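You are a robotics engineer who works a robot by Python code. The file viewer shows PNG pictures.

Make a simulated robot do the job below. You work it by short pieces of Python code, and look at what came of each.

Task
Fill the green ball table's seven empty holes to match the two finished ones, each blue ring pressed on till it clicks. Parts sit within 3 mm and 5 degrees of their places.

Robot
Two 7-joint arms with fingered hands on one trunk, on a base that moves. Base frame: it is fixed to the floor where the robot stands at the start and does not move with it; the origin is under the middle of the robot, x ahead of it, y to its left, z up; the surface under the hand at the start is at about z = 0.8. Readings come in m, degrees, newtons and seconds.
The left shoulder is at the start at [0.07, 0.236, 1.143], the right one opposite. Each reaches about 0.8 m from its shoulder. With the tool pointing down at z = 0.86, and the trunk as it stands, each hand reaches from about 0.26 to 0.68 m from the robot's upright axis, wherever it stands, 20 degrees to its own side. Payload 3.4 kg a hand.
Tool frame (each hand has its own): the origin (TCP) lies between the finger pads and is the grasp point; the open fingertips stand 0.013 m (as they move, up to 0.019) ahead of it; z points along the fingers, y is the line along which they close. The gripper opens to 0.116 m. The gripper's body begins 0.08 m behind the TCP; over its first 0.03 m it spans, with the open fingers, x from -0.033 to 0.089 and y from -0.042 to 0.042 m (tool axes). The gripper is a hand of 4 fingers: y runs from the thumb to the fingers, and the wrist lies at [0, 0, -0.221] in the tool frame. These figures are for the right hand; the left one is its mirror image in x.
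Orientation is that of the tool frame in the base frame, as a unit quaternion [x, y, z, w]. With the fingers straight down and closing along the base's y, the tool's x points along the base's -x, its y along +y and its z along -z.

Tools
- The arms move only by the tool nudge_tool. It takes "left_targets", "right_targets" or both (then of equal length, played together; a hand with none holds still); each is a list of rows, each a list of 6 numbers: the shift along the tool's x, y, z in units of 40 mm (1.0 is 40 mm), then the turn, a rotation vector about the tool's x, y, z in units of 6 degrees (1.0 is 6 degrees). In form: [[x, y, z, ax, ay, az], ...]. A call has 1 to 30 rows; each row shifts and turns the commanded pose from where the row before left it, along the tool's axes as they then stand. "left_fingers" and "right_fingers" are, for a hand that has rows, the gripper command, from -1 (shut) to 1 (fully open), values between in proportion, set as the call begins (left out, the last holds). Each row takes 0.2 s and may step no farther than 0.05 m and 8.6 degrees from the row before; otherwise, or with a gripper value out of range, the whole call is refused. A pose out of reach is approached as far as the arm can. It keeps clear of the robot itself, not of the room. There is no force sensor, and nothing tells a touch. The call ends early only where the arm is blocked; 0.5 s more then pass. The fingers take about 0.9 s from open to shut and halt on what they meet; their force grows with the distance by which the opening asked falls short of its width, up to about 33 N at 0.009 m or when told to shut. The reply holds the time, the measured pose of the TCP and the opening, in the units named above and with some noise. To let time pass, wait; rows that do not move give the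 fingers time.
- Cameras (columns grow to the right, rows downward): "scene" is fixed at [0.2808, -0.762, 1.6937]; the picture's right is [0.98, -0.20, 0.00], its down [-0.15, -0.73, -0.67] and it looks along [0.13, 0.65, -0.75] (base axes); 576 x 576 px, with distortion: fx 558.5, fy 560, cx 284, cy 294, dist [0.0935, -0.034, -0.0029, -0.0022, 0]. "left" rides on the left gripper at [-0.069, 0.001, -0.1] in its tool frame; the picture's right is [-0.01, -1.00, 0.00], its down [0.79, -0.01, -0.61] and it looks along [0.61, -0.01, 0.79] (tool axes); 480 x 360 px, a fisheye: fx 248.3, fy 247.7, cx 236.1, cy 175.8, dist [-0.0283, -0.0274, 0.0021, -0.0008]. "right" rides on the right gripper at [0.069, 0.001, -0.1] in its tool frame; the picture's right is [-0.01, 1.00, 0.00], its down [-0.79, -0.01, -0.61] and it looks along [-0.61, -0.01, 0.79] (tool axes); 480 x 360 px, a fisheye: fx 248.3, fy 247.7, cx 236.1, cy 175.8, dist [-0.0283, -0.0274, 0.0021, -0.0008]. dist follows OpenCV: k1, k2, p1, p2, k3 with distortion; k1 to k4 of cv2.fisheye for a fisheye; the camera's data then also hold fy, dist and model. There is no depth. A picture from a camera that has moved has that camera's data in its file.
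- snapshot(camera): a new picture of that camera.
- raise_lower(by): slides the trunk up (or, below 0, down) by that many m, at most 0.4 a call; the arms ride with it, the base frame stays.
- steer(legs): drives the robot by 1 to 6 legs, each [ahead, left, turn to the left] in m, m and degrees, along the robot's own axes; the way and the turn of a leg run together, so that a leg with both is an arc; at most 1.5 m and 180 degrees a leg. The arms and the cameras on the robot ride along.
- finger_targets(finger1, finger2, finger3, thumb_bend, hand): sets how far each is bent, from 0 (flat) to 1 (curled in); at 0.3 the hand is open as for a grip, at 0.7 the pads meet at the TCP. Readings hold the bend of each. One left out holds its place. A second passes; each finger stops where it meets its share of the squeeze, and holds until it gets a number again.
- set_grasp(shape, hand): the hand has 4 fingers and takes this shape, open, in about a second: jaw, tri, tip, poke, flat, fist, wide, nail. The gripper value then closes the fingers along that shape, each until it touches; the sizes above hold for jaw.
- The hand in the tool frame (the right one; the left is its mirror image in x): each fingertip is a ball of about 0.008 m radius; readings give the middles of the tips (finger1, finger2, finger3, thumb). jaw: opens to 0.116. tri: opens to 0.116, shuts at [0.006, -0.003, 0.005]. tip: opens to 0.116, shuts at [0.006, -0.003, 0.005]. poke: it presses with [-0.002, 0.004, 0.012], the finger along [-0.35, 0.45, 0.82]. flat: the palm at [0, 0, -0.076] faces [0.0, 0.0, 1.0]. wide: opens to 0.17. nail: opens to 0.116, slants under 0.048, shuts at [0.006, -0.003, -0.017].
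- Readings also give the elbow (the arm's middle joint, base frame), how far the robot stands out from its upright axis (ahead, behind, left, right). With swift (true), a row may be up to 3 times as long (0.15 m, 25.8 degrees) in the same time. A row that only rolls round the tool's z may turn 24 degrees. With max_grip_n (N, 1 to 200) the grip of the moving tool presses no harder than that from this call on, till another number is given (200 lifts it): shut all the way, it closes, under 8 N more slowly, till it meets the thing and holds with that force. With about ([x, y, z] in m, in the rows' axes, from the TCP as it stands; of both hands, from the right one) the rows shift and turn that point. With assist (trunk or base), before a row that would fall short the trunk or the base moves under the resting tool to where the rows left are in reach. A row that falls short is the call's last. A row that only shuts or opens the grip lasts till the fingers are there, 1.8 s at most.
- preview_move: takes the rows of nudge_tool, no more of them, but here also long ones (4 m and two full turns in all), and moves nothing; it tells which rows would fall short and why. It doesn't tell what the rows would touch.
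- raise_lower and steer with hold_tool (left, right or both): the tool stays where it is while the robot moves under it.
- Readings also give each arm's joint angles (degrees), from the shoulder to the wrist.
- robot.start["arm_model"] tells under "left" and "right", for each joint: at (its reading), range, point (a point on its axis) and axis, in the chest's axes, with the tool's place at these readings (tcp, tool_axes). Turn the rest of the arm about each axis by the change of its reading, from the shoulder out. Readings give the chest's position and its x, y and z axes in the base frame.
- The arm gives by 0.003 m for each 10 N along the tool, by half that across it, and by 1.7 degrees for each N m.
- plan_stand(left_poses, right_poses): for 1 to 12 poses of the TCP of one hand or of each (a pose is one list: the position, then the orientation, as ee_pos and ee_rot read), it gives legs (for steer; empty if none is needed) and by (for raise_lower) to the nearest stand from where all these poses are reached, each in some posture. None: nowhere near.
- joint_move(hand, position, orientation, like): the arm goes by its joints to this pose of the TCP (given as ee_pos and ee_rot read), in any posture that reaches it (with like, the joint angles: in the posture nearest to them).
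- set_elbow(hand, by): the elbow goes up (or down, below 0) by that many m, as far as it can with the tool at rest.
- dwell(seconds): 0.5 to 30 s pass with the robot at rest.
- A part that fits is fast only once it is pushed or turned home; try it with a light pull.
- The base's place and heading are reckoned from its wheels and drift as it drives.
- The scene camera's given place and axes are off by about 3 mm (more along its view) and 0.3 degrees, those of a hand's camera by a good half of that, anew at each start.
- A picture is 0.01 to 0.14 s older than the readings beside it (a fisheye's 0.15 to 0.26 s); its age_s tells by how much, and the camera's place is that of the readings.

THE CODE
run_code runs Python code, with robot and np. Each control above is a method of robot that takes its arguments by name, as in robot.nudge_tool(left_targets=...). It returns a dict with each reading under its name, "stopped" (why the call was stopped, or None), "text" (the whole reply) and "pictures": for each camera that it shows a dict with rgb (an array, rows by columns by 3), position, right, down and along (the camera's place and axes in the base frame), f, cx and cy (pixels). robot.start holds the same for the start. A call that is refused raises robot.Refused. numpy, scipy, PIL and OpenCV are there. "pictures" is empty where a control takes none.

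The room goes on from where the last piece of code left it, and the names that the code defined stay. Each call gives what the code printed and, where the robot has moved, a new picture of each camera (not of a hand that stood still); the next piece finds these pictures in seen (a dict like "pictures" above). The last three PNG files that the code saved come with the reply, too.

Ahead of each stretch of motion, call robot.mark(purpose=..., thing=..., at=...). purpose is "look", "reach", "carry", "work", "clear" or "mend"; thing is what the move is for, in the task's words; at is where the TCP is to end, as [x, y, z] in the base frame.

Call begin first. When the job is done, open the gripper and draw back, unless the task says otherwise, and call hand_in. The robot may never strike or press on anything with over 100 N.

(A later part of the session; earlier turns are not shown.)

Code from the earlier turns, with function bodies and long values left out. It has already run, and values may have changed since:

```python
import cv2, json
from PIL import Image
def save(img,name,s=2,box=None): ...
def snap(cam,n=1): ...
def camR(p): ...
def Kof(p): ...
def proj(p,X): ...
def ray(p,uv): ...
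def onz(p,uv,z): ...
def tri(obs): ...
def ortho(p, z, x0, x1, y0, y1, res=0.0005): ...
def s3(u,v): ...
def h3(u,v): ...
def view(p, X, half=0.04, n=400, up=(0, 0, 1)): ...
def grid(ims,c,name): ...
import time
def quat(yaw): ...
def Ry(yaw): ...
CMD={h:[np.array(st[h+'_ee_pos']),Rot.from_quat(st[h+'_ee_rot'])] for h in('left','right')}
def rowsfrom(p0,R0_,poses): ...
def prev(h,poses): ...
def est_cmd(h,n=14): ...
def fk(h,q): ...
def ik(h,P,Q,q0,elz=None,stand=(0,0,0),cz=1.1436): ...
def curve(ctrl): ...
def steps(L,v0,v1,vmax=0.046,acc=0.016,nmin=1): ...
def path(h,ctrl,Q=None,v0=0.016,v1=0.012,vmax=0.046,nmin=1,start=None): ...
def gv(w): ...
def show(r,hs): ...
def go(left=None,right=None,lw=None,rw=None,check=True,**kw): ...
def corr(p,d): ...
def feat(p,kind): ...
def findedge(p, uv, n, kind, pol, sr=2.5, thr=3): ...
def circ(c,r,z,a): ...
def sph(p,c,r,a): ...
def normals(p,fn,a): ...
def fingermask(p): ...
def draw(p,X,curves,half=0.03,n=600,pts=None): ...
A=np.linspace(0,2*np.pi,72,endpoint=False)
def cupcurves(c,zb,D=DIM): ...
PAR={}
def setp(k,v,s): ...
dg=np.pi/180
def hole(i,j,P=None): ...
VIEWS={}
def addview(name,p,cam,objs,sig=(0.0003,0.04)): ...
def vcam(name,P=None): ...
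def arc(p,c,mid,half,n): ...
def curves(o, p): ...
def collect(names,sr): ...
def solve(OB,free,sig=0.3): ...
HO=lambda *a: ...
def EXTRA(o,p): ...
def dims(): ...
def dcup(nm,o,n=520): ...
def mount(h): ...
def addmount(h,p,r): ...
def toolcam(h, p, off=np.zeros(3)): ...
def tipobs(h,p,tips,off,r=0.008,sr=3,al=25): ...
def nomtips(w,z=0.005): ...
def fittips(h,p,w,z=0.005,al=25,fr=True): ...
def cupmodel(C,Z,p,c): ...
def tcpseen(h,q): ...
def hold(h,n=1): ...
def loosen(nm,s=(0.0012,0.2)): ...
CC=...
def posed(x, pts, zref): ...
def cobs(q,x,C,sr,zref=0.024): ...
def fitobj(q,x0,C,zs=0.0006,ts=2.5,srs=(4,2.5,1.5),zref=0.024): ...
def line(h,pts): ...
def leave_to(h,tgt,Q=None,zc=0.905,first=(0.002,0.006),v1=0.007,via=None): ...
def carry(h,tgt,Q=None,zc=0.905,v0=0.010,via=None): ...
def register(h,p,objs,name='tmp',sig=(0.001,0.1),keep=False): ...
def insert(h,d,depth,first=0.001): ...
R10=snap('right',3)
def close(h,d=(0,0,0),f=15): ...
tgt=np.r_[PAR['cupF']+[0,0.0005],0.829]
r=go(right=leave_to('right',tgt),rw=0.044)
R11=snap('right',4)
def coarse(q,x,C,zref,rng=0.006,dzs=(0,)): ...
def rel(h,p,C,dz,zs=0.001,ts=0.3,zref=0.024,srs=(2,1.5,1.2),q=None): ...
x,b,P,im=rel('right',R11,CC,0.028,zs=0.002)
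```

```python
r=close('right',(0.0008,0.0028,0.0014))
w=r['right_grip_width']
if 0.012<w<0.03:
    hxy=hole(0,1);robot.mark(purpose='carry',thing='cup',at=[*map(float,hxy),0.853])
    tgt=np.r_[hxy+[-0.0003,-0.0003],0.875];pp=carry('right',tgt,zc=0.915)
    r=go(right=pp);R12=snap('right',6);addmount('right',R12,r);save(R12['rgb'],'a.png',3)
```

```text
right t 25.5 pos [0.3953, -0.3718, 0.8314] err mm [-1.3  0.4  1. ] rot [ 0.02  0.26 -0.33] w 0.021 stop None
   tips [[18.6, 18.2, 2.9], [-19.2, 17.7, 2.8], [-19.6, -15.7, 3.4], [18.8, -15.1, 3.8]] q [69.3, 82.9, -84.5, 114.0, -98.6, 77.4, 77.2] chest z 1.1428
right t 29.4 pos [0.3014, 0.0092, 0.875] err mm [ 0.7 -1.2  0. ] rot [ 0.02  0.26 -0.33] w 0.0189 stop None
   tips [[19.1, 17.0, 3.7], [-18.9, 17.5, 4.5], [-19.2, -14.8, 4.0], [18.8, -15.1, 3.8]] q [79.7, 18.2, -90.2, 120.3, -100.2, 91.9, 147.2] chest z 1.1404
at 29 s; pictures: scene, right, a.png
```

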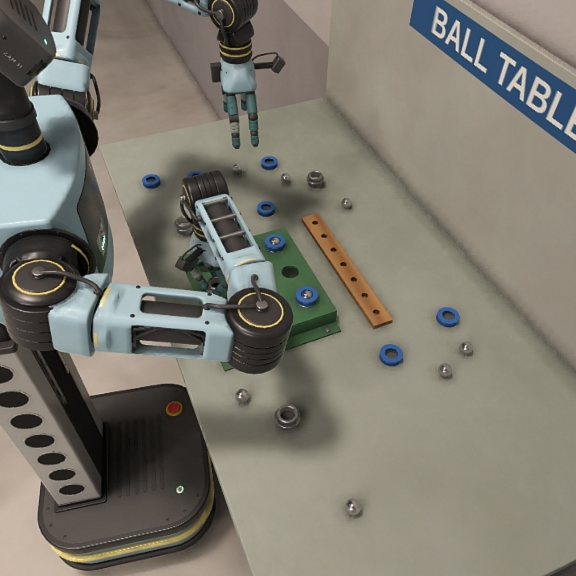

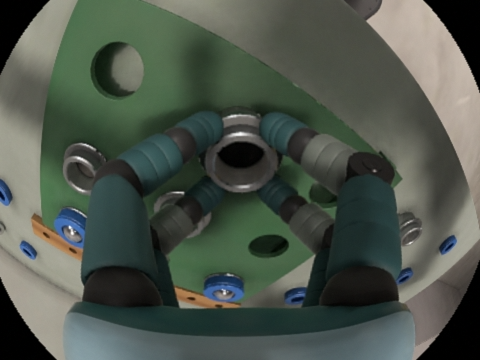

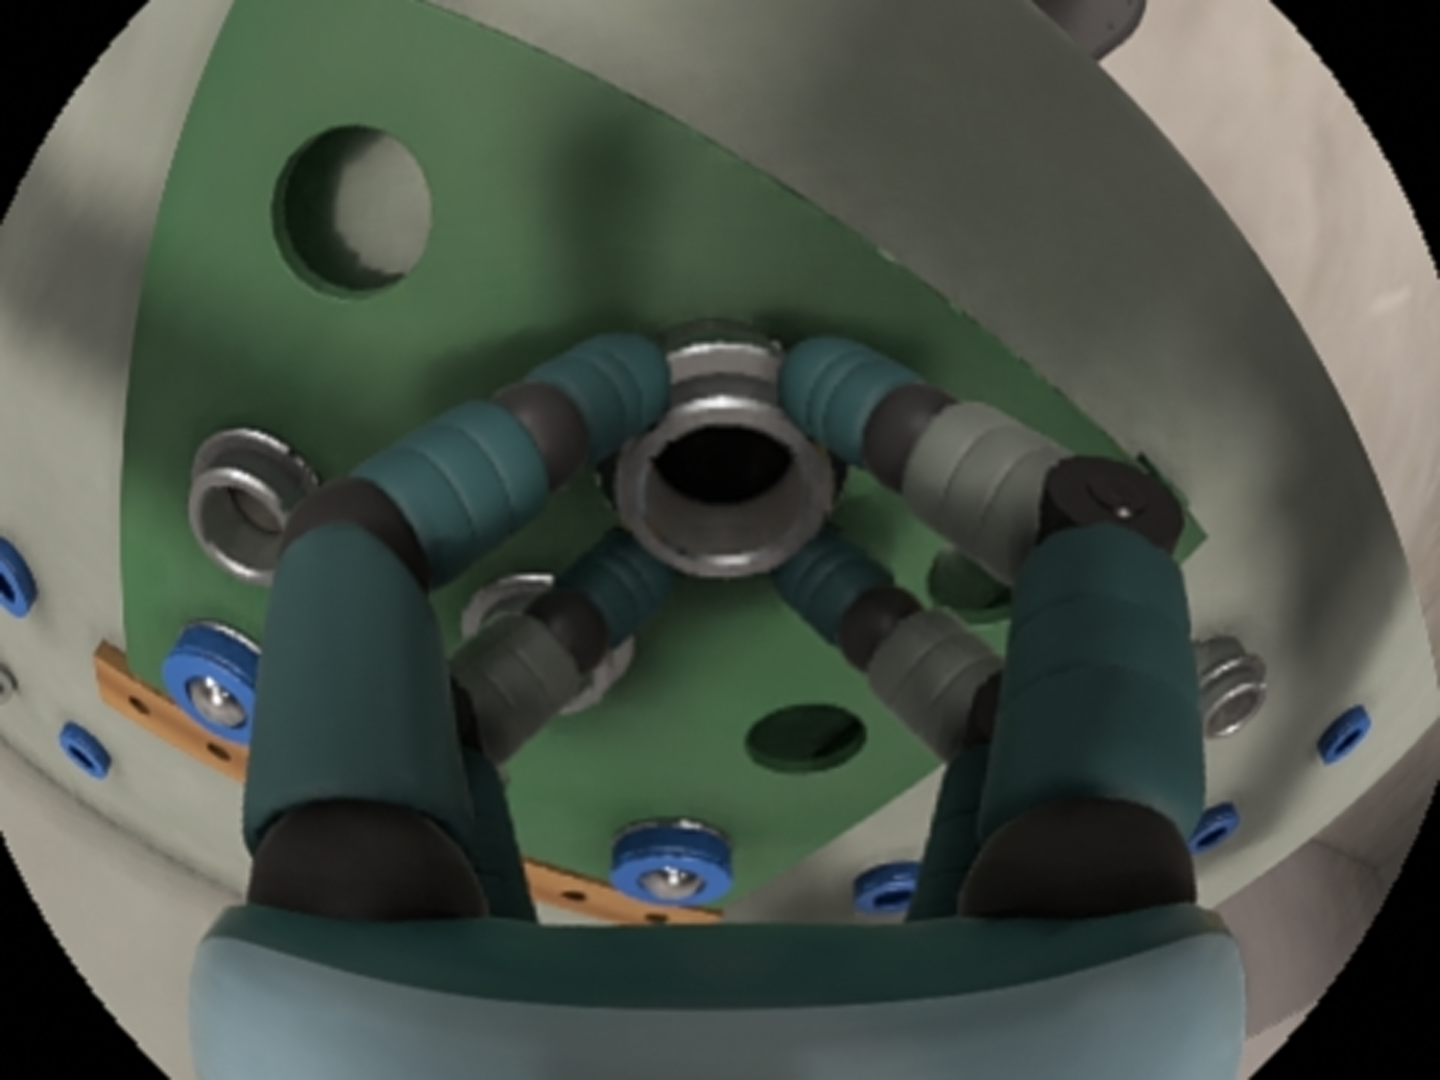

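```python
def overhole(h,p,ij,objs,name,dz=0.029):
    q=register(h,p,objs,name,keep=True)
    x,b,P,im=rel(h,p,CC,dz,zs=0.002,ts=3,q=q);mid=posed(x,np.array([[0,0,0.004]]),0.024)[0];d=hole(*ij)-mid[:2];gap=b[2]-PAR['zp'][0];print('corr mm',(d*1000).round(2),'gap',round(gap*1000,1),P)
    im2=draw(q,np.r_[P[:2],0.86],[circ(hole(*ij),PAR['rh'][0],PAR['zp'][0],A)],half=0.032,n=640);grid([im,im2],2,'a.png');return d,gap
d,gap=overhole('right',R12,(0,1),HO(2,10,0)+[('done',2,0),('done',2,2),'ringD','ringG','ringE'],'R12')
```

```text
reg [ 1.9 -1.   1.1  0.3 -0.3 -2.2] [0.2 0.2 0.2 0.9 0.6 0.5] 0.22
rel mm [ -1.4   0.4 -29.3] tool [ 0.6  1.3 29.3] tilt [-1.2  1.1] world [0.299  0.0109 0.8448] e 0.42
corr mm [2.47 0.16] gap 5.5 [0.3004 0.0105 0.8741]
at 29 s; pictures: a.png
```

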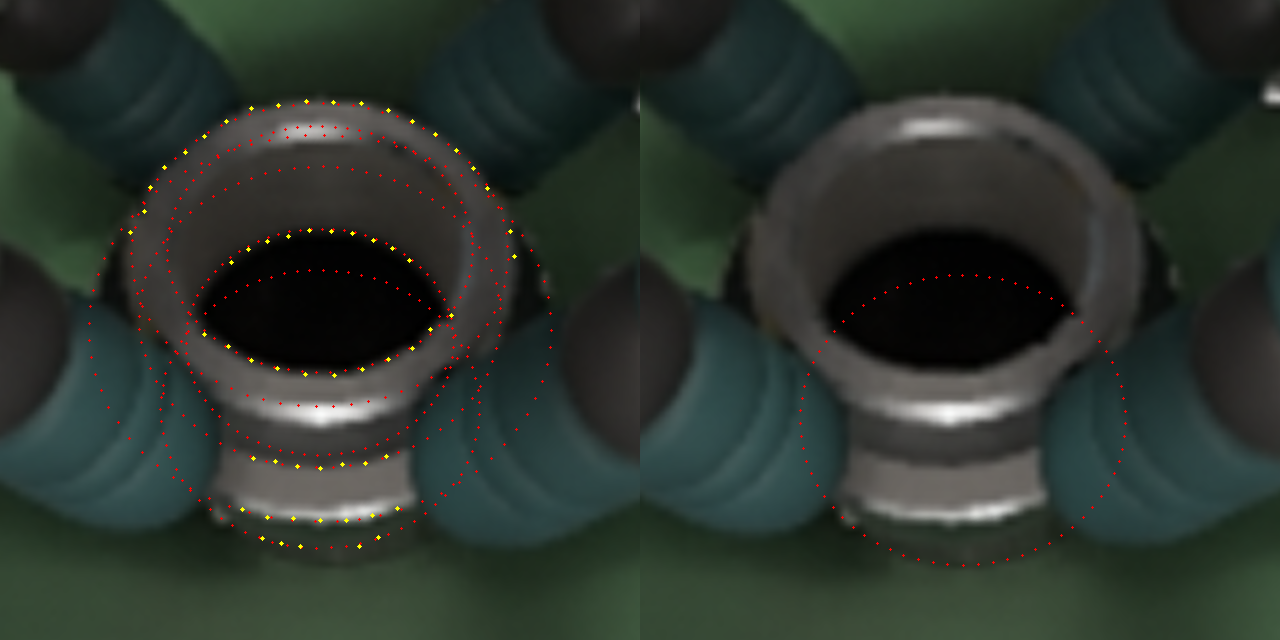

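```python
r=insert('right',d,gap+0.0168,0.0015)
R13=snap('right',3);save(R13['rgb'],'a.png',5,(120,60,360,260))
```

```text
right t 30.8 pos [0.3025, 0.0106, 0.8544] err mm [-0.7  0.1  1.7] rot [ 0.02  0.26 -0.33] w 0.0189 stop None
   tips [[19.1, 17.0, 3.7], [-18.9, 17.5, 4.5], [-19.2, -14.8, 4.0], [18.8, -15.1, 3.8]] q [77.8, 18.1, -92.8, 119.0, -103.2, 89.9, 146.5] chest z 1.1405
at 31 s; pictures: scene, right, a.png
```

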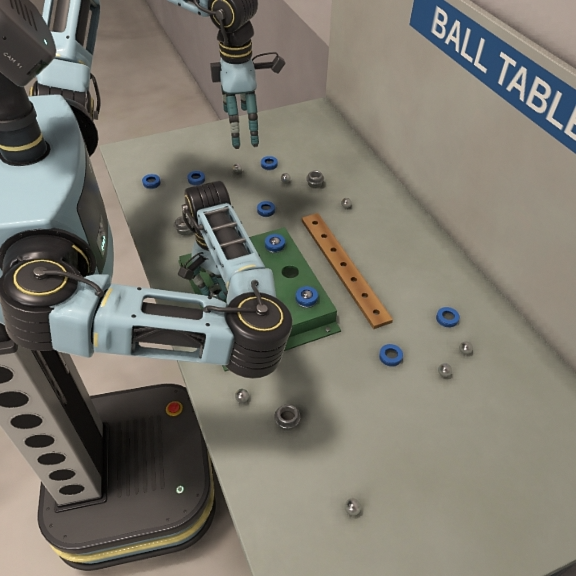

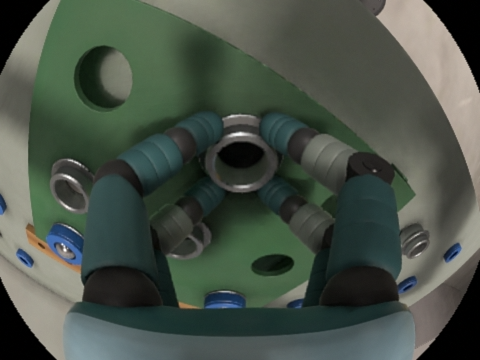

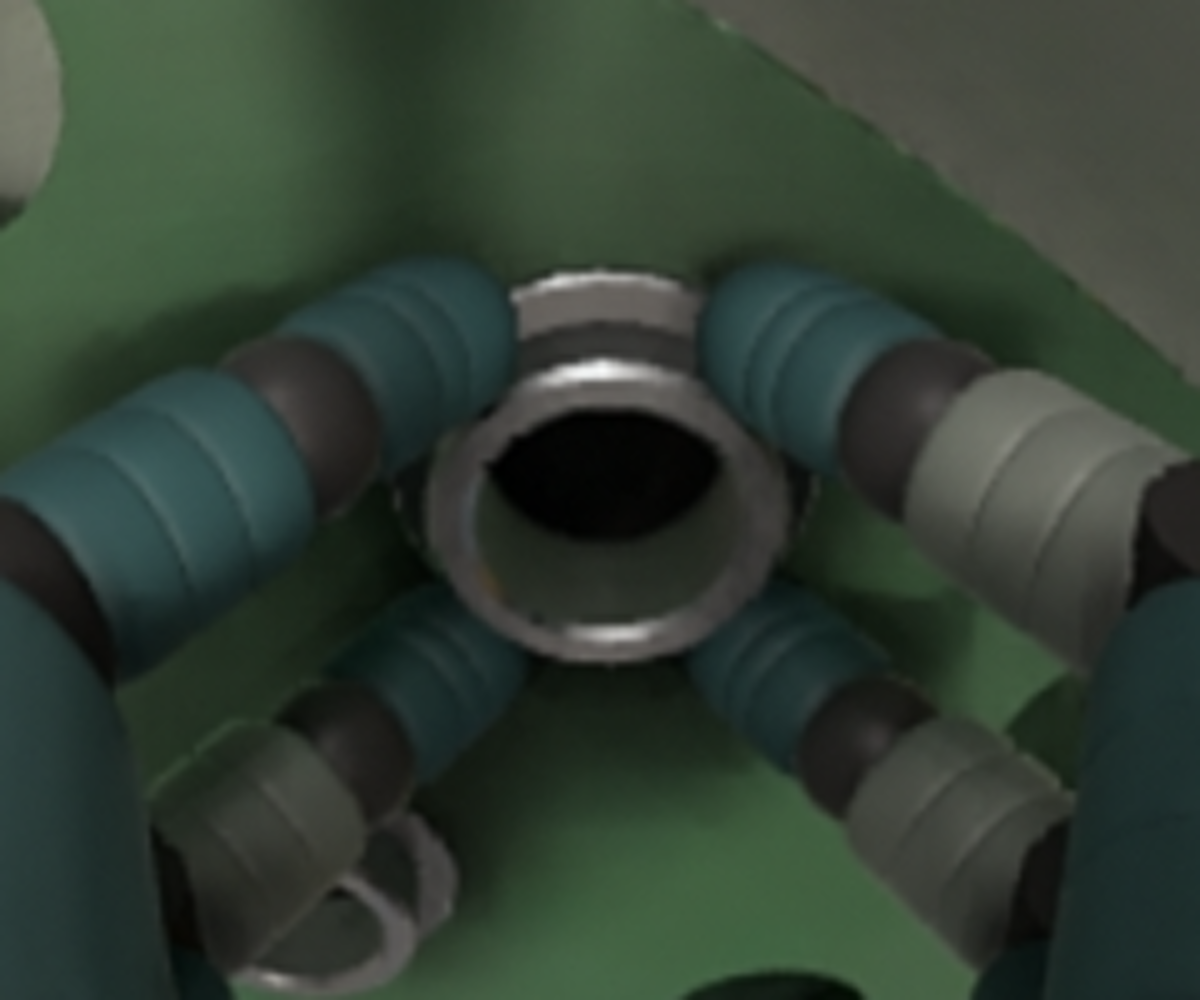

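```python
tgt=np.r_[PAR['cupE']+[0.0005,0.0018],0.8298]
robot.mark(purpose='reach',thing='cup',at=tgt.tolist())
r=go(right=leave_to('right',tgt),rw=0.044)
R14=snap('right',4);addmount('right',R14,r)
x,b,P,im=rel('right',R14,CC,0.028,zs=0.002);Image.fromarray(im).save('a.png')
```

```text
right t 34.5 pos [0.3853, -0.2823, 0.8324] err mm [-1.9 -0.5  2.6] rot [ 0.02  0.26 -0.33] w 0.0454 stop None
   tips [[19.0, 30.4, 4.0], [-18.4, 30.1, 4.7], [-18.9, -29.9, 4.6], [18.0, -30.9, 4.5]] q [71.8, 73.5, -87.8, 121.9, -102.5, 80.0, 94.7] chest z 1.1452
rel mm [ -0.3   1.4 -28.4] tool [-0.8  1.1 28.4] tilt [-0.1  0.2] world [ 0.3862 -0.2818  0.8025] e 0.35
at 34 s; pictures: scene, right, a.png
```

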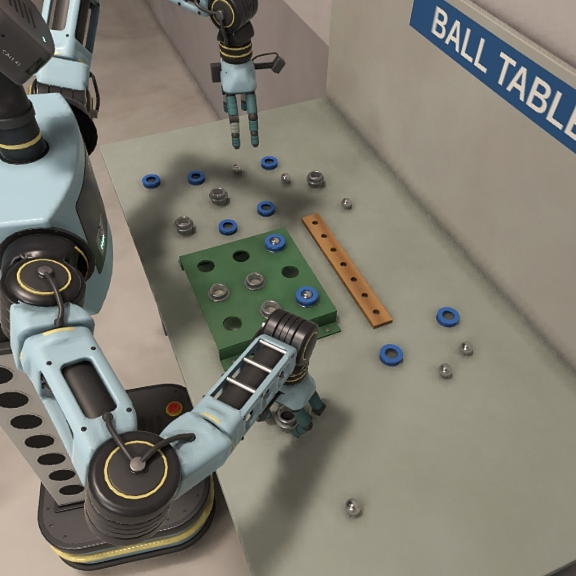

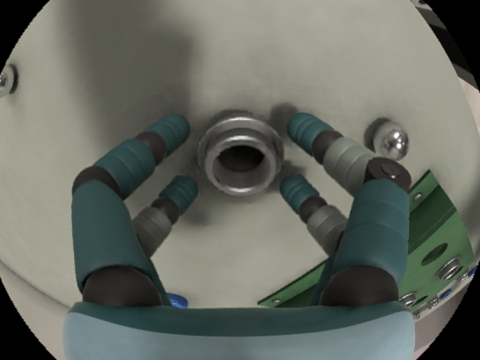

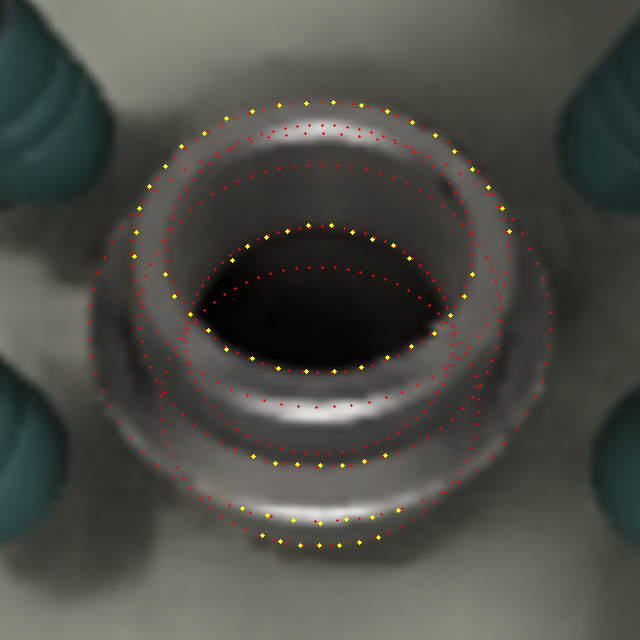

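```python
r=close('right',(0.0,0.0015,0.0))
w=r['right_grip_width']
if 0.012<w<0.03:
    hxy=hole(0,2);robot.mark(purpose='carry',thing='cup',at=[*map(float,hxy),0.853])
    tgt=np.r_[hxy+[0.001,-0.0001],0.875];pp=carry('right',tgt,zc=0.91)
    r=go(right=pp);R15=snap('right',6);addmount('right',R15,r);save(R15['rgb'],'b.png',3)
    d,gap=overhole('right',R15,(0,2),[('done',2,0),('done',2,2),'ringF','ringG','ringE','ringD']+HO(0,21),'R15')
```

```text
right t 35.9 pos [0.3866, -0.2811, 0.8317] err mm [-0.6 -0.8  1.9] rot [-0.04  0.11 -0.23] w 0.0136 stop None
   tips [[19.4, 19.7, 4.5], [-18.6, 17.3, 6.1], [-19.5, -16.7, 5.2], [18.7, -14.4, 6.2]] q [71.9, 73.2, -87.7, 121.9, -102.5, 80.2, 95.0] chest z 1.1453
right t 39.0 pos [0.3173, -0.0749, 0.8752] err mm [-1.7 -2.2  0.2] rot [-0.   -0.    0.03] w 0.0135 stop None
   tips [[19.0, 18.7, 4.5], [-18.6, 16.5, 5.1], [-18.5, -6.3, 1.2], [19.8, -14.9, 5.2]] q [77.8, 37.4, -89.2, 129.8, -101.8, 91.0, 137.1] chest z 1.1457
reg [ 2.2 -0.3  1.1  1.9  0.7 -0.5] [0.4 0.4 0.3 1.1 0.7 0.6] 0.16
rel mm [ -4.4  -1.5 -29.5] tool [ 4.1  2.  29.6] tilt [-2.  -1.1] world [ 0.3136 -0.0754  0.8437] e 0.47
corr mm [4.09 3.44] gap 4.4 [ 0.318  -0.0738  0.8733]
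at 39 s; pictures: scene, right, b.png, a.png
```

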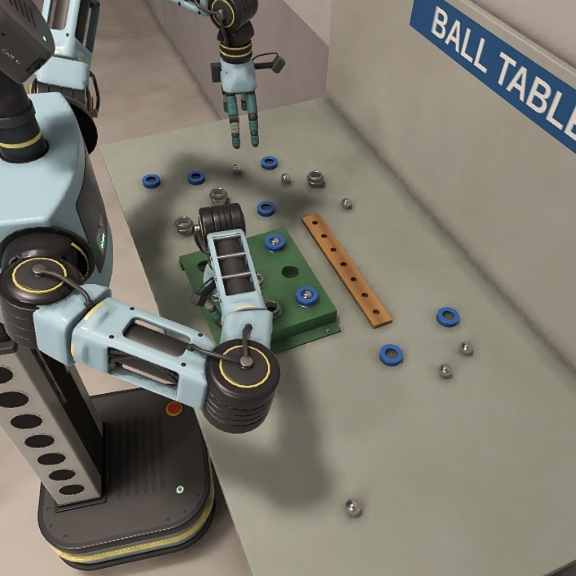

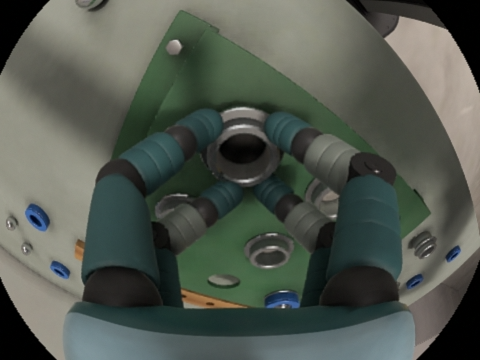

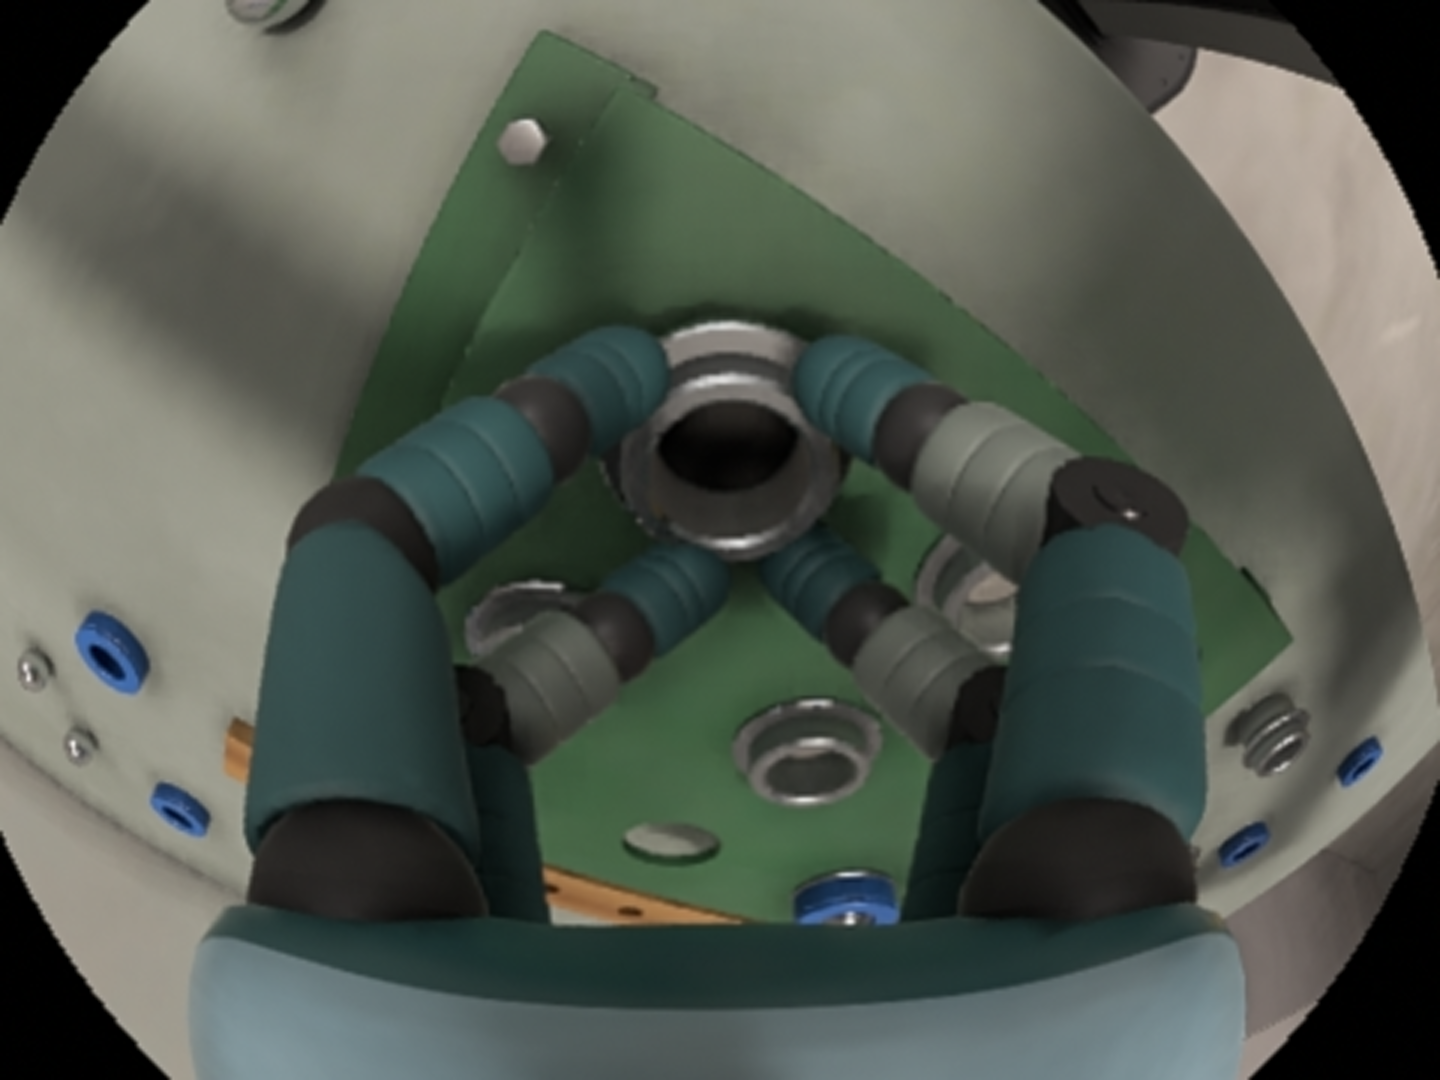

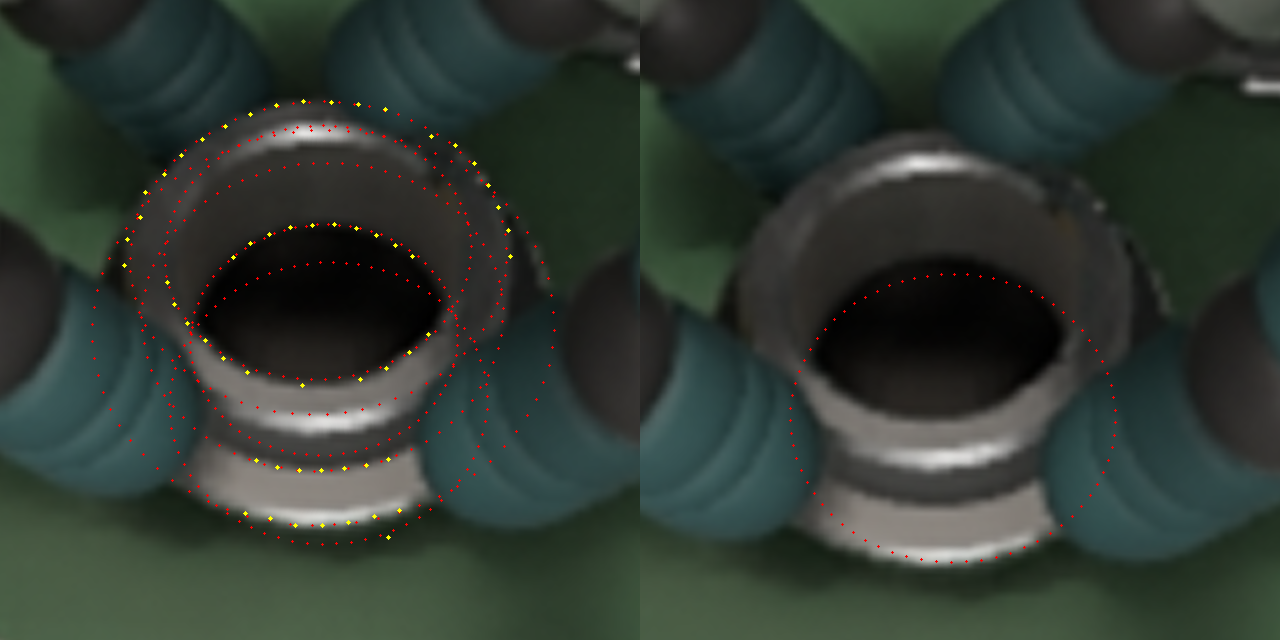

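```python
setp('pe',[-0.12,0.12,-0.125,0.125],0.01)  # near u, far u, right v, left v
def pl(P,u,v):
    x,y,a=P['plate'];return np.c_[x+u*np.cos(a)-v*np.sin(a),y+u*np.sin(a)+v*np.cos(a),np.full(len(u),P['zp'][0])]
def edgefn(k):
    if k<2: return lambda P,q,t:pl(P,np.full(len(t),P['pe'][k]),t)
    return lambda P,q,t:pl(P,t,np.full(len(t),P['pe'][k]))
def normals(p,fn,a):
    uv=proj(p,fn(a));t=proj(p,fn(a+1e-4))-uv;t/=np.linalg.norm(t,axis=1,keepdims=True);n=np.c_[t[:,1],-t[:,0]]
    cen=proj(p,fn(np.linspace(0,2*np.pi,8,endpoint=False))).mean(0);s=np.sign(((uv-cen)*n).sum(1));n*=np.where(s==0,1,s)[:,None];return uv,n
SEAT=0.0163
def EXTRA(o,p):
    if isinstance(o,str) and o.startswith('cup'): return cupmodel(lambda P:P[o],lambda P:P['zb'][0],p,PAR[o])
    if o[0]=='edge': return [(edgefn(o[1]),np.linspace(o[2],o[3],14),'rgb',1)]
    if o[0]=='seat':
        k='s%d%d'%o[1:]
        if k not in PAR:setp(k,[0,0],0.0005)
        C=lambda P:hole(o[1],o[2],P)+P[k];c=C(PAR);Z=lambda P:P['zp'][0]-P['seat'][0]
        return [(lambda P,q,a:circ(C(P),P['rf'][0],P['zp'][0]+P['fz'][0],a),arc(p,c,0,110,20),'red',-1),(lambda P,q,a:circ(C(P),CC['top'][0],Z(P)+CC['top'][1],a),arc(p,c,180,45,8),'red',-1)]
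setp('seat',SEAT,0.001);setp('fz',0.0015,0.001)
im=ortho(vcam('R12'),PAR['zp'][0],0.2,0.55,-0.16,0.2,0.0004);im2=ortho(vcam('R15'),PAR['zp'][0],0.2,0.55,-0.16,0.2,0.0004)
for m in(im,im2):
    for k in range(4):
        for X in edgefn(k)(PAR,None,np.linspace(-.12,.12,40)): cv2.circle(m,(int(round((0.2-X[1])/0.0004)),int(round((0.55-X[0])/0.0004))),1,(255,0,0),-1)
grid([im,im2],2,'a.png')
Image.fromarray(view(vcam('R15'),(0.3136,-0.0754,0.866),0.03,1000)[0]).save('b.png')
```

```text
at 39 s; pictures: a.png, b.png
```

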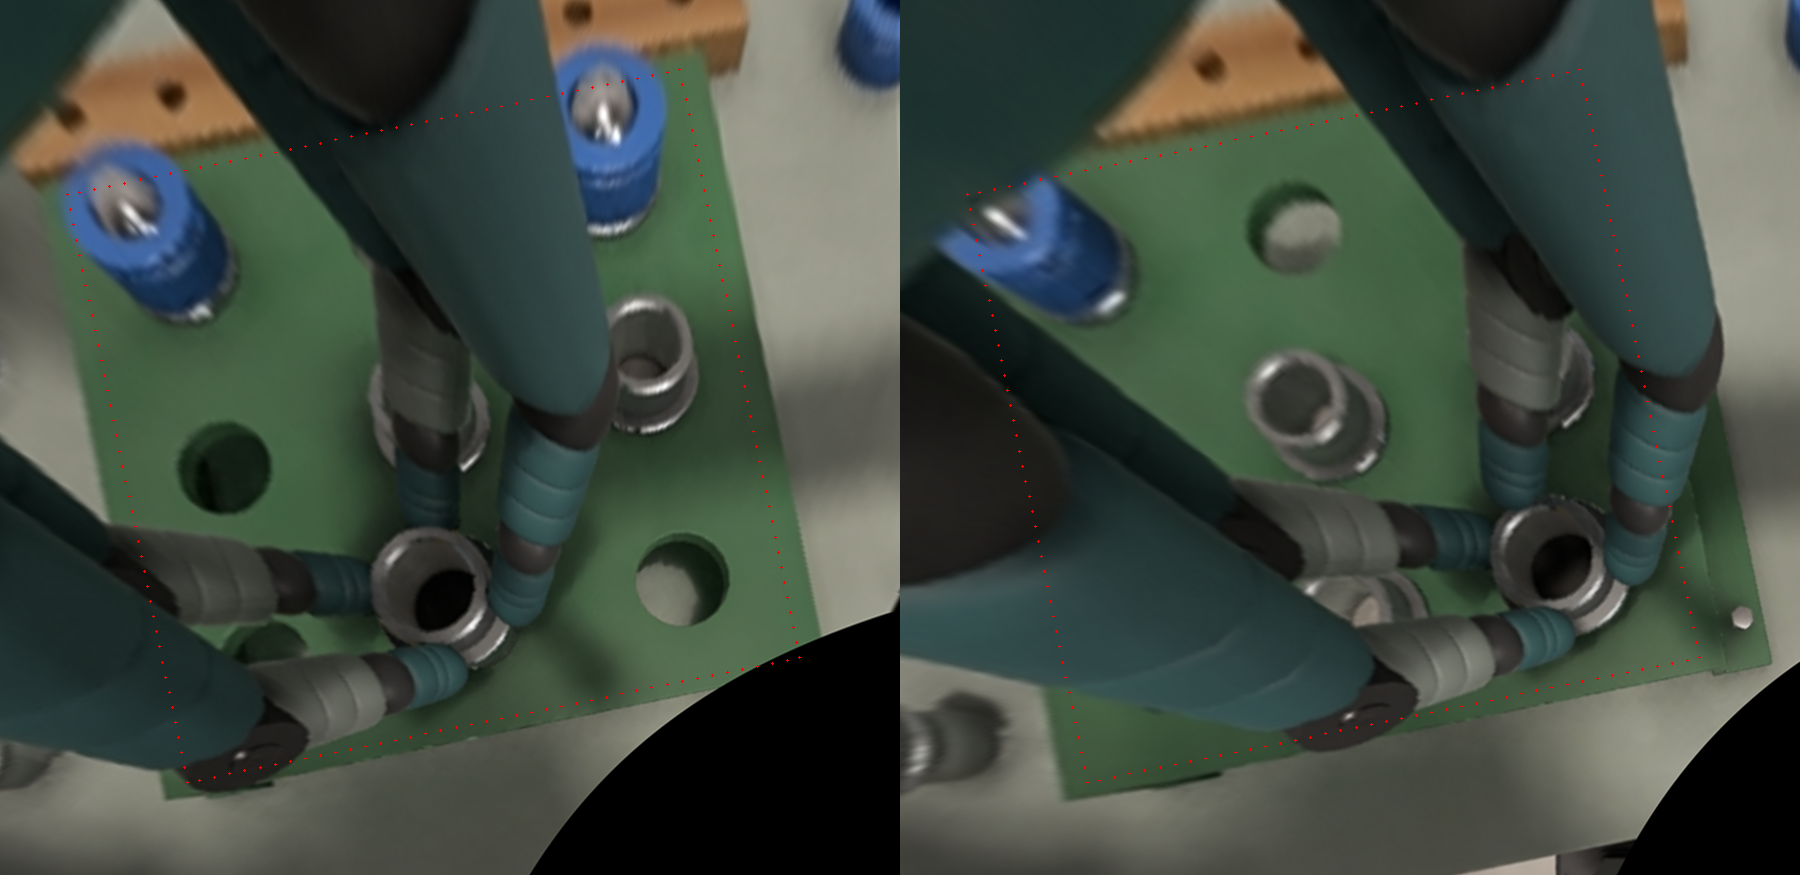

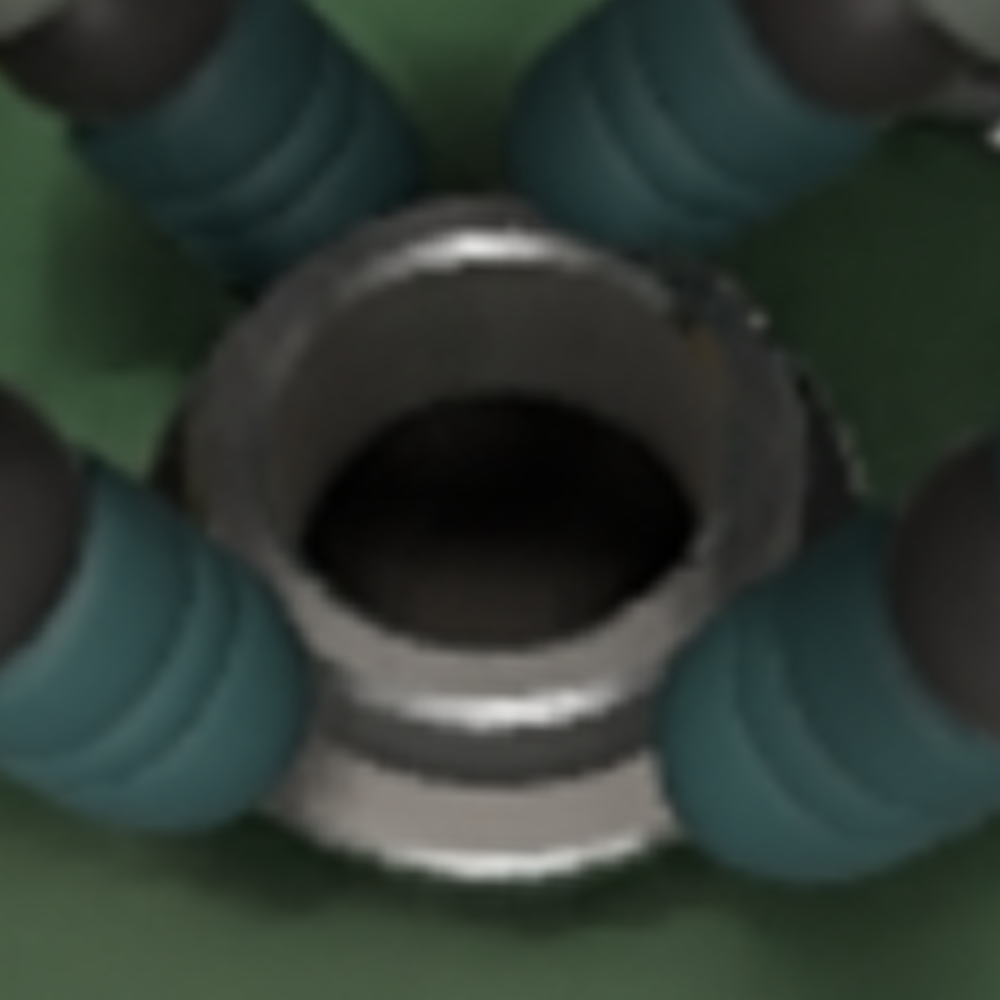

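```python
setp('pe',[-0.125,0.125,-0.135,0.135],0.003)
VIEWS['S1']['objs']+=[('edge',0,-0.12,0.05),('edge',3,-0.1,0.11),('edge',1,0.0,0.12)]
VIEWS['R5']['objs']+=[('edge',0,-0.03,0.12)]
VIEWS['R9']['objs']+=[('edge',0,0.0,0.125),('edge',2,-0.03,0.11),('seat',1,2),('edge',3,-0.12,-0.05)]
VIEWS['R12']['objs']+=[('edge',0,-0.09,0.06),('edge',2,-0.1,0.1),('edge',3,-0.0,0.1)]
VIEWS['R15']['objs']=[('done',2,0),'ringF','ringG','ringE','ringD',('hole',2,1),('edge',0,-0.12,-0.02),('edge',3,-0.12,-0.085),('seat',1,1)]
VIEWS['L0']['objs']+=[('edge',0,-0.12,0.12),('edge',1,-0.12,0.12)]
for nm in VIEWS:
    if nm[0]!='S': loosen(nm,(0.001,0.1))
OB=collect(VIEWS,3)
fr=['scene','left','right','zb','zp','rh','Rr','hr','ra','hd','plate','pitch','pe','seat','fz','s12','s11']+['ring'+c for c in 'ABCDEFG']+['v'+n for n in VIEWS if n[0]!='S']+['cupC','cupD','cupA','cupB']
t=time.time();rs,SD=solve(OB,fr);OB=collect(VIEWS,1.3);rs,SD=solve(OB,fr);print(time.time()-t)
for k in fr:print(k,(PAR[k]*1000).round(1),(SD[k]*1000).round(2))
for ob,e in zip(OB,rs):
    if ob[0]=='R15' or np.median(np.abs(e))>0.35:print(ob[0],ob[1],len(e),np.median(e).round(2),np.median(np.abs(e)).round(2))
```

```text
73.73414278030396
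scene [ 0.5 -3.3 -7.8 -5.3 -0.6 -6.7] [1.12 1.22 1.2  0.99 1.19 1.18]
left [ 0.3 -0.2  0.8 -3.2  1.   1.5] [0.82 0.84 1.02 2.05 1.84 1.77]
right [-1.1 -0.7 -0.2 -2.3 -2.6 -0.1] [0.39 0.47 0.66 0.87 1.08 1.24]
zb [801.9] [0.79]
zp [840.4] [0.77]
rh [18.5] [0.04]
Rr [21.6] [0.07]
hr [12.2] [0.14]
ra [11.9] [0.09]
hd [16.8] [0.14]
plate [379.7  25.8 201. ] [0.49 0.47 1.44]
pitch [80.1 84.9] [0.12 0.13]
pe [-125.3  125.1 -134.7  134.8] [0.2  0.27 0.25 0.27]
seat [16.6] [0.28]
fz [1.5] [0.39]
s12 [0.7 0.9] [0.2  0.17]
s11 [-0.1 -0.4] [0.3  0.35]
ringA [349.4 243.5] [0.78 0.76]
ringB [450.5 293. ] [0.85 0.83]
ringC [492.  475.7] [1.1  1.18]
ringD [294.5 447.5] [1.05 1.11]
ringE [180.9 453.5] [1.1  1.21]
ringF [ 612.1 -184.9] [0.41 0.43]
ringG [ 756.7 -116.7] [0.62 0.62]
vL0 [-0.2  0.5  0.4 -1.1  0.3  0.5] [0.82 0.84 0.87 1.58 1.55 1.54]
vR0 [-0.9 -0.3  0.9 -0.4 -0.4  0.5] [0.59 0.56 0.5  1.28 1.25 1.09]
vR1 [ 0.  -0.   0.3  0.3  0.9  0.1] [0.42 0.42 0.41 1.01 0.92 0.78]
vR2 [ 0.5 -0.  -1.4 -1.   1.   0.4] [0.42 0.43 0.42 1.24 1.05 0.86]
vR5 [-2.   1.2 -1.6 -0.1 -2.2  0.7] [0.38 0.4  0.39 1.   0.84 0.75]
vR9 [-0.3 -0.3  0.9 -0.3  0.2 -0.8] [0.41 0.42 0.4  0.99 0.86 0.8 ]
vR12 [ 1.  -0.8  0.6 -0.4 -0.6 -1.2] [0.42 0.44 0.42 1.01 0.86 0.8 ]
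vR15 [1.4 0.2 0.9 1.  0.2 0.3] [0.45 0.44 0.43 1.08 0.93 0.81]
cupC [ 494.3 -228.6] [0.31 0.32]
cupD [ 605.7 -347.1] [0.4  0.42]
cupA [247.  258.1] [0.9  0.84]
cupB [340.8 351.2] [0.93 0.93]
S0 ringA 9 0.41 0.41
L0 ('hole', 1, 2) 28 0.4 0.4
L0 ringB 14 -0.38 0.38
L0 ringD 14 0.86 0.86
L0 cupA 14 -0.42 0.42
L0 cupB 14 -0.37 0.37
L0 ('edge', 0, -0.12, 0.12) 6 0.45 0.45
R0 ringF 14 0.53 0.53
R1 cupC 21 0.25 0.51
R1 cupD 9 -0.63 0.74
R2 cupC 3 0.59 0.59
R2 cupC 10 0.14 0.38
R2 cupC 10 0.37 0.43
R2 cupC 8 0.34 0.36
R2 cupD 11 0.09 0.57
R5 ringD 5 0.6 0.6
R9 ('done', 2, 0) 10 -0.62 0.62
R9 ('done', 2, 2) 6 -0.58 0.77
R15 ('done', 2, 0) 4 0.23 0.23
R15 ('done', 2, 0) 10 -0.1 0.11
R15 ringF 16 0.04 0.09
R15 ringF 10 0.14 0.21
R15 ringF 14 -0.07 0.14
R15 ringG 16 0.0 0.14
R15 ringG 10 0.1 0.1
R15 ringG 14 0.03 0.19
R15 ringE 16 0.07 0.12
R15 ringE 14 0.04 0.14
R15 ringD 16 0.08 0.09
R15 ringD 14 0.11 0.22
R15 ('hole', 2, 1) 28 0.04 0.09
R15 ('edge', 0, -0.12, -0.02) 14 -0.02 0.09
R15 ('edge', 3, -0.12, -0.085) 14 -0.08 0.08
R15 ('seat', 1, 1) 20 -0.04 0.3
R15 ('seat', 1, 1) 8 0.19 0.19
at 39 s; pictures: none, as the robot has not moved
```

```python
q=vcam('R15');P,Q=tcpseen('right',q)
C2={k:list(v) for k,v in CC.items() if k!='bot'};C2['fl'][3]=27;C2['base'][3]=25;C2['floor'][3]=60;C2['in'][3]=60
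C2['flL']=[0.0227,0.0188,92,10,4,'rgb',1];C2['flR']=[0.0227,0.0188,-92,10,4,'rgb',1]
ims=[]
for tx,ty in((0,0),(4,-4),(6,-1)):
    x0=np.r_[0.3136,-0.0754,P[2]-0.0295,tx*dg,ty*dg];x0[:3]+=coarse(q,x0,C2,0.024)
    x,b,im,e=fitobj(q,x0,C2,0.003,10,(2.5,2,1.5,1.2));ims.append(im);print(x[:3],np.degrees(x[3:]),b,round(e,3),'corr',(hole(0,2)-b[:2])*1000,(x[:3]-P)*1000)
grid(ims,3,'a.png')
```

```text
[ 0.3146 -0.0745  0.8419] [-0.7086 -2.0357] [ 0.3155 -0.0748  0.8419] 0.427 corr [2.6878 1.3855] [ -4.0117  -0.4403 -31.8456]
[ 0.3147 -0.0754  0.8433] [-1.158 -3.452] [ 0.3161 -0.0759  0.8434] 0.438 corr [2.0725 2.4552] [ -3.9888  -1.3219 -30.3619]
[ 0.3147 -0.0745  0.8418] [-0.6803 -2.0464] [ 0.3155 -0.0748  0.8418] 0.44 corr [2.6677 1.3612] [ -3.9961  -0.4277 -31.8828]
at 39 s; pictures: a.png
```

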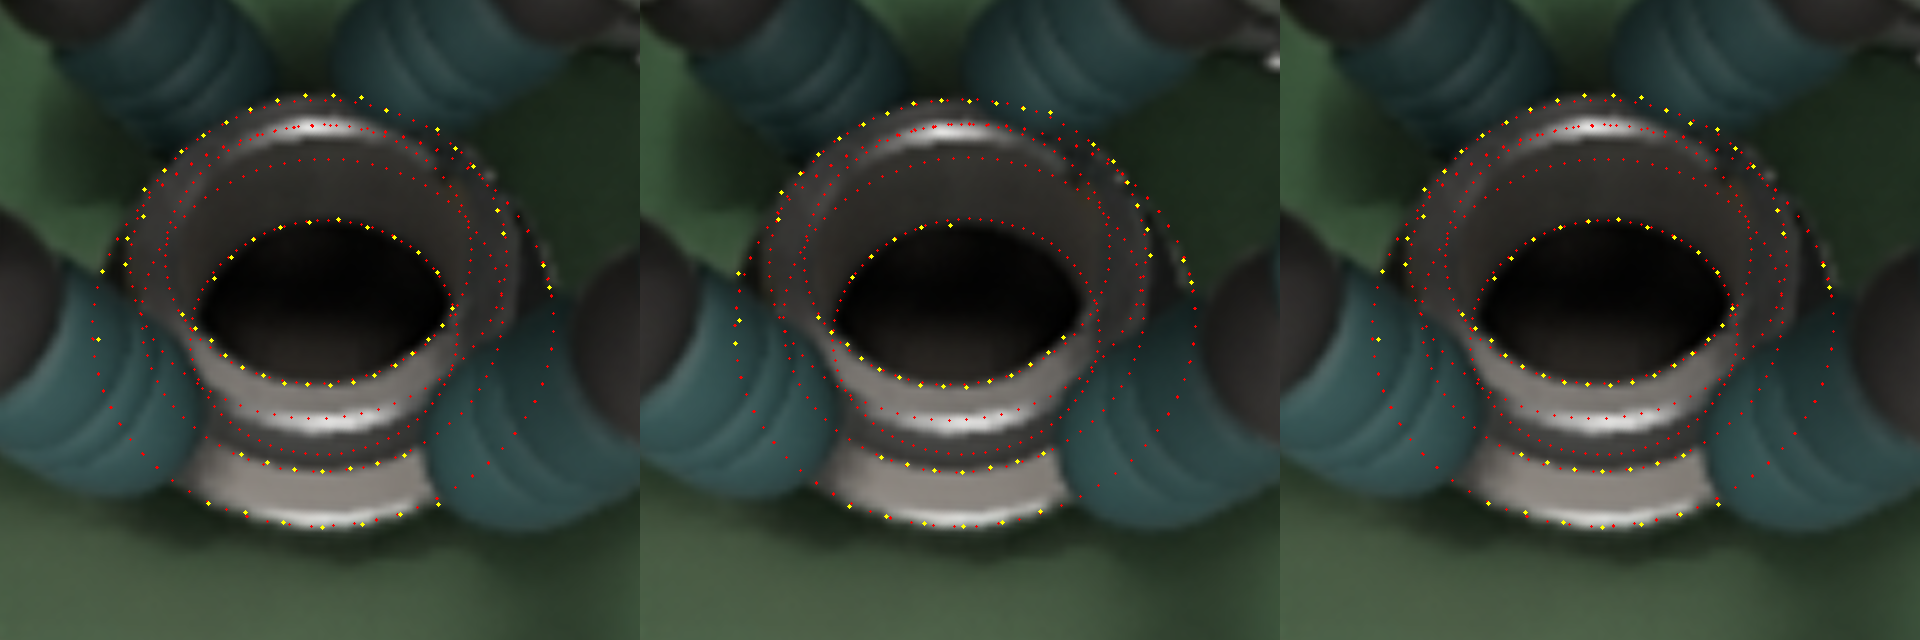

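```python
p0=CMD['right'][0].copy();p1=p0+[0.0027,0.0019,0]
r=go(right=line('right',[p1,p1]))
R16=snap('right',8)
q=register('right',R16,VIEWS['R15']['objs']);P,Q=tcpseen('right',q)
C3=dict(C2);C3['bot']=list(CC['bot']);ims=[]
for C in(C2,C3):
    x0=np.r_[P[:2]+[-0.004,-0.001],P[2]-0.0305,-1*dg,-2.5*dg];x0[:3]+=coarse(q,x0,C,0.024,0.003)
    x,b,im,e=fitobj(q,x0,C,0.0015,5,(2,1.5,1.2));ims.append(im);print(x[:3],np.degrees(x[3:]),b,round(e,3),'corr',(hole(0,2)-b[:2])*1000,(x[:3]-P)*1000)
ims.append(draw(q,np.r_[x[:2],0.855],[circ(hole(0,2),PAR['rh'][0],PAR['zp'][0],A)],half=0.032,n=640));ims[-1]=np.clip(ims[-1]*1.7,0,255).astype(np.uint8)
grid(ims,3,'a.png')
```

```text
right t 39.7 pos [0.3204, -0.0718, 0.8749] err mm [-1.3 -1.  -0.1] rot [-0.15  0.06  0.28] w 0.0135 stop None
   tips [[19.0, 18.7, 4.5], [-18.6, 16.5, 5.1], [-18.5, -6.3, 1.2], [19.8, -14.9, 5.2]] q [77.9, 36.8, -89.0, 129.1, -101.5, 91.2, 136.9] chest z 1.1457
reg [ 0.8 -2.1  0.4 -0.1  0.4 -0. ] [0.3 0.2 0.2 0.9 0.7 0.5] 0.14
[ 0.3153 -0.0742  0.8419] [-0.7124 -2.0625] [ 0.3162 -0.0745  0.8419] 0.481 corr [1.9708 1.0485] [ -3.9722  -0.4342 -31.9037]
[ 0.3152 -0.0751  0.8436] [-1.6497 -3.1868] [ 0.3165 -0.0758  0.8437] 0.387 corr [1.6306 2.3658] [ -4.1023  -1.3593 -30.173 ]
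at 40 s; pictures: scene, a.png
```

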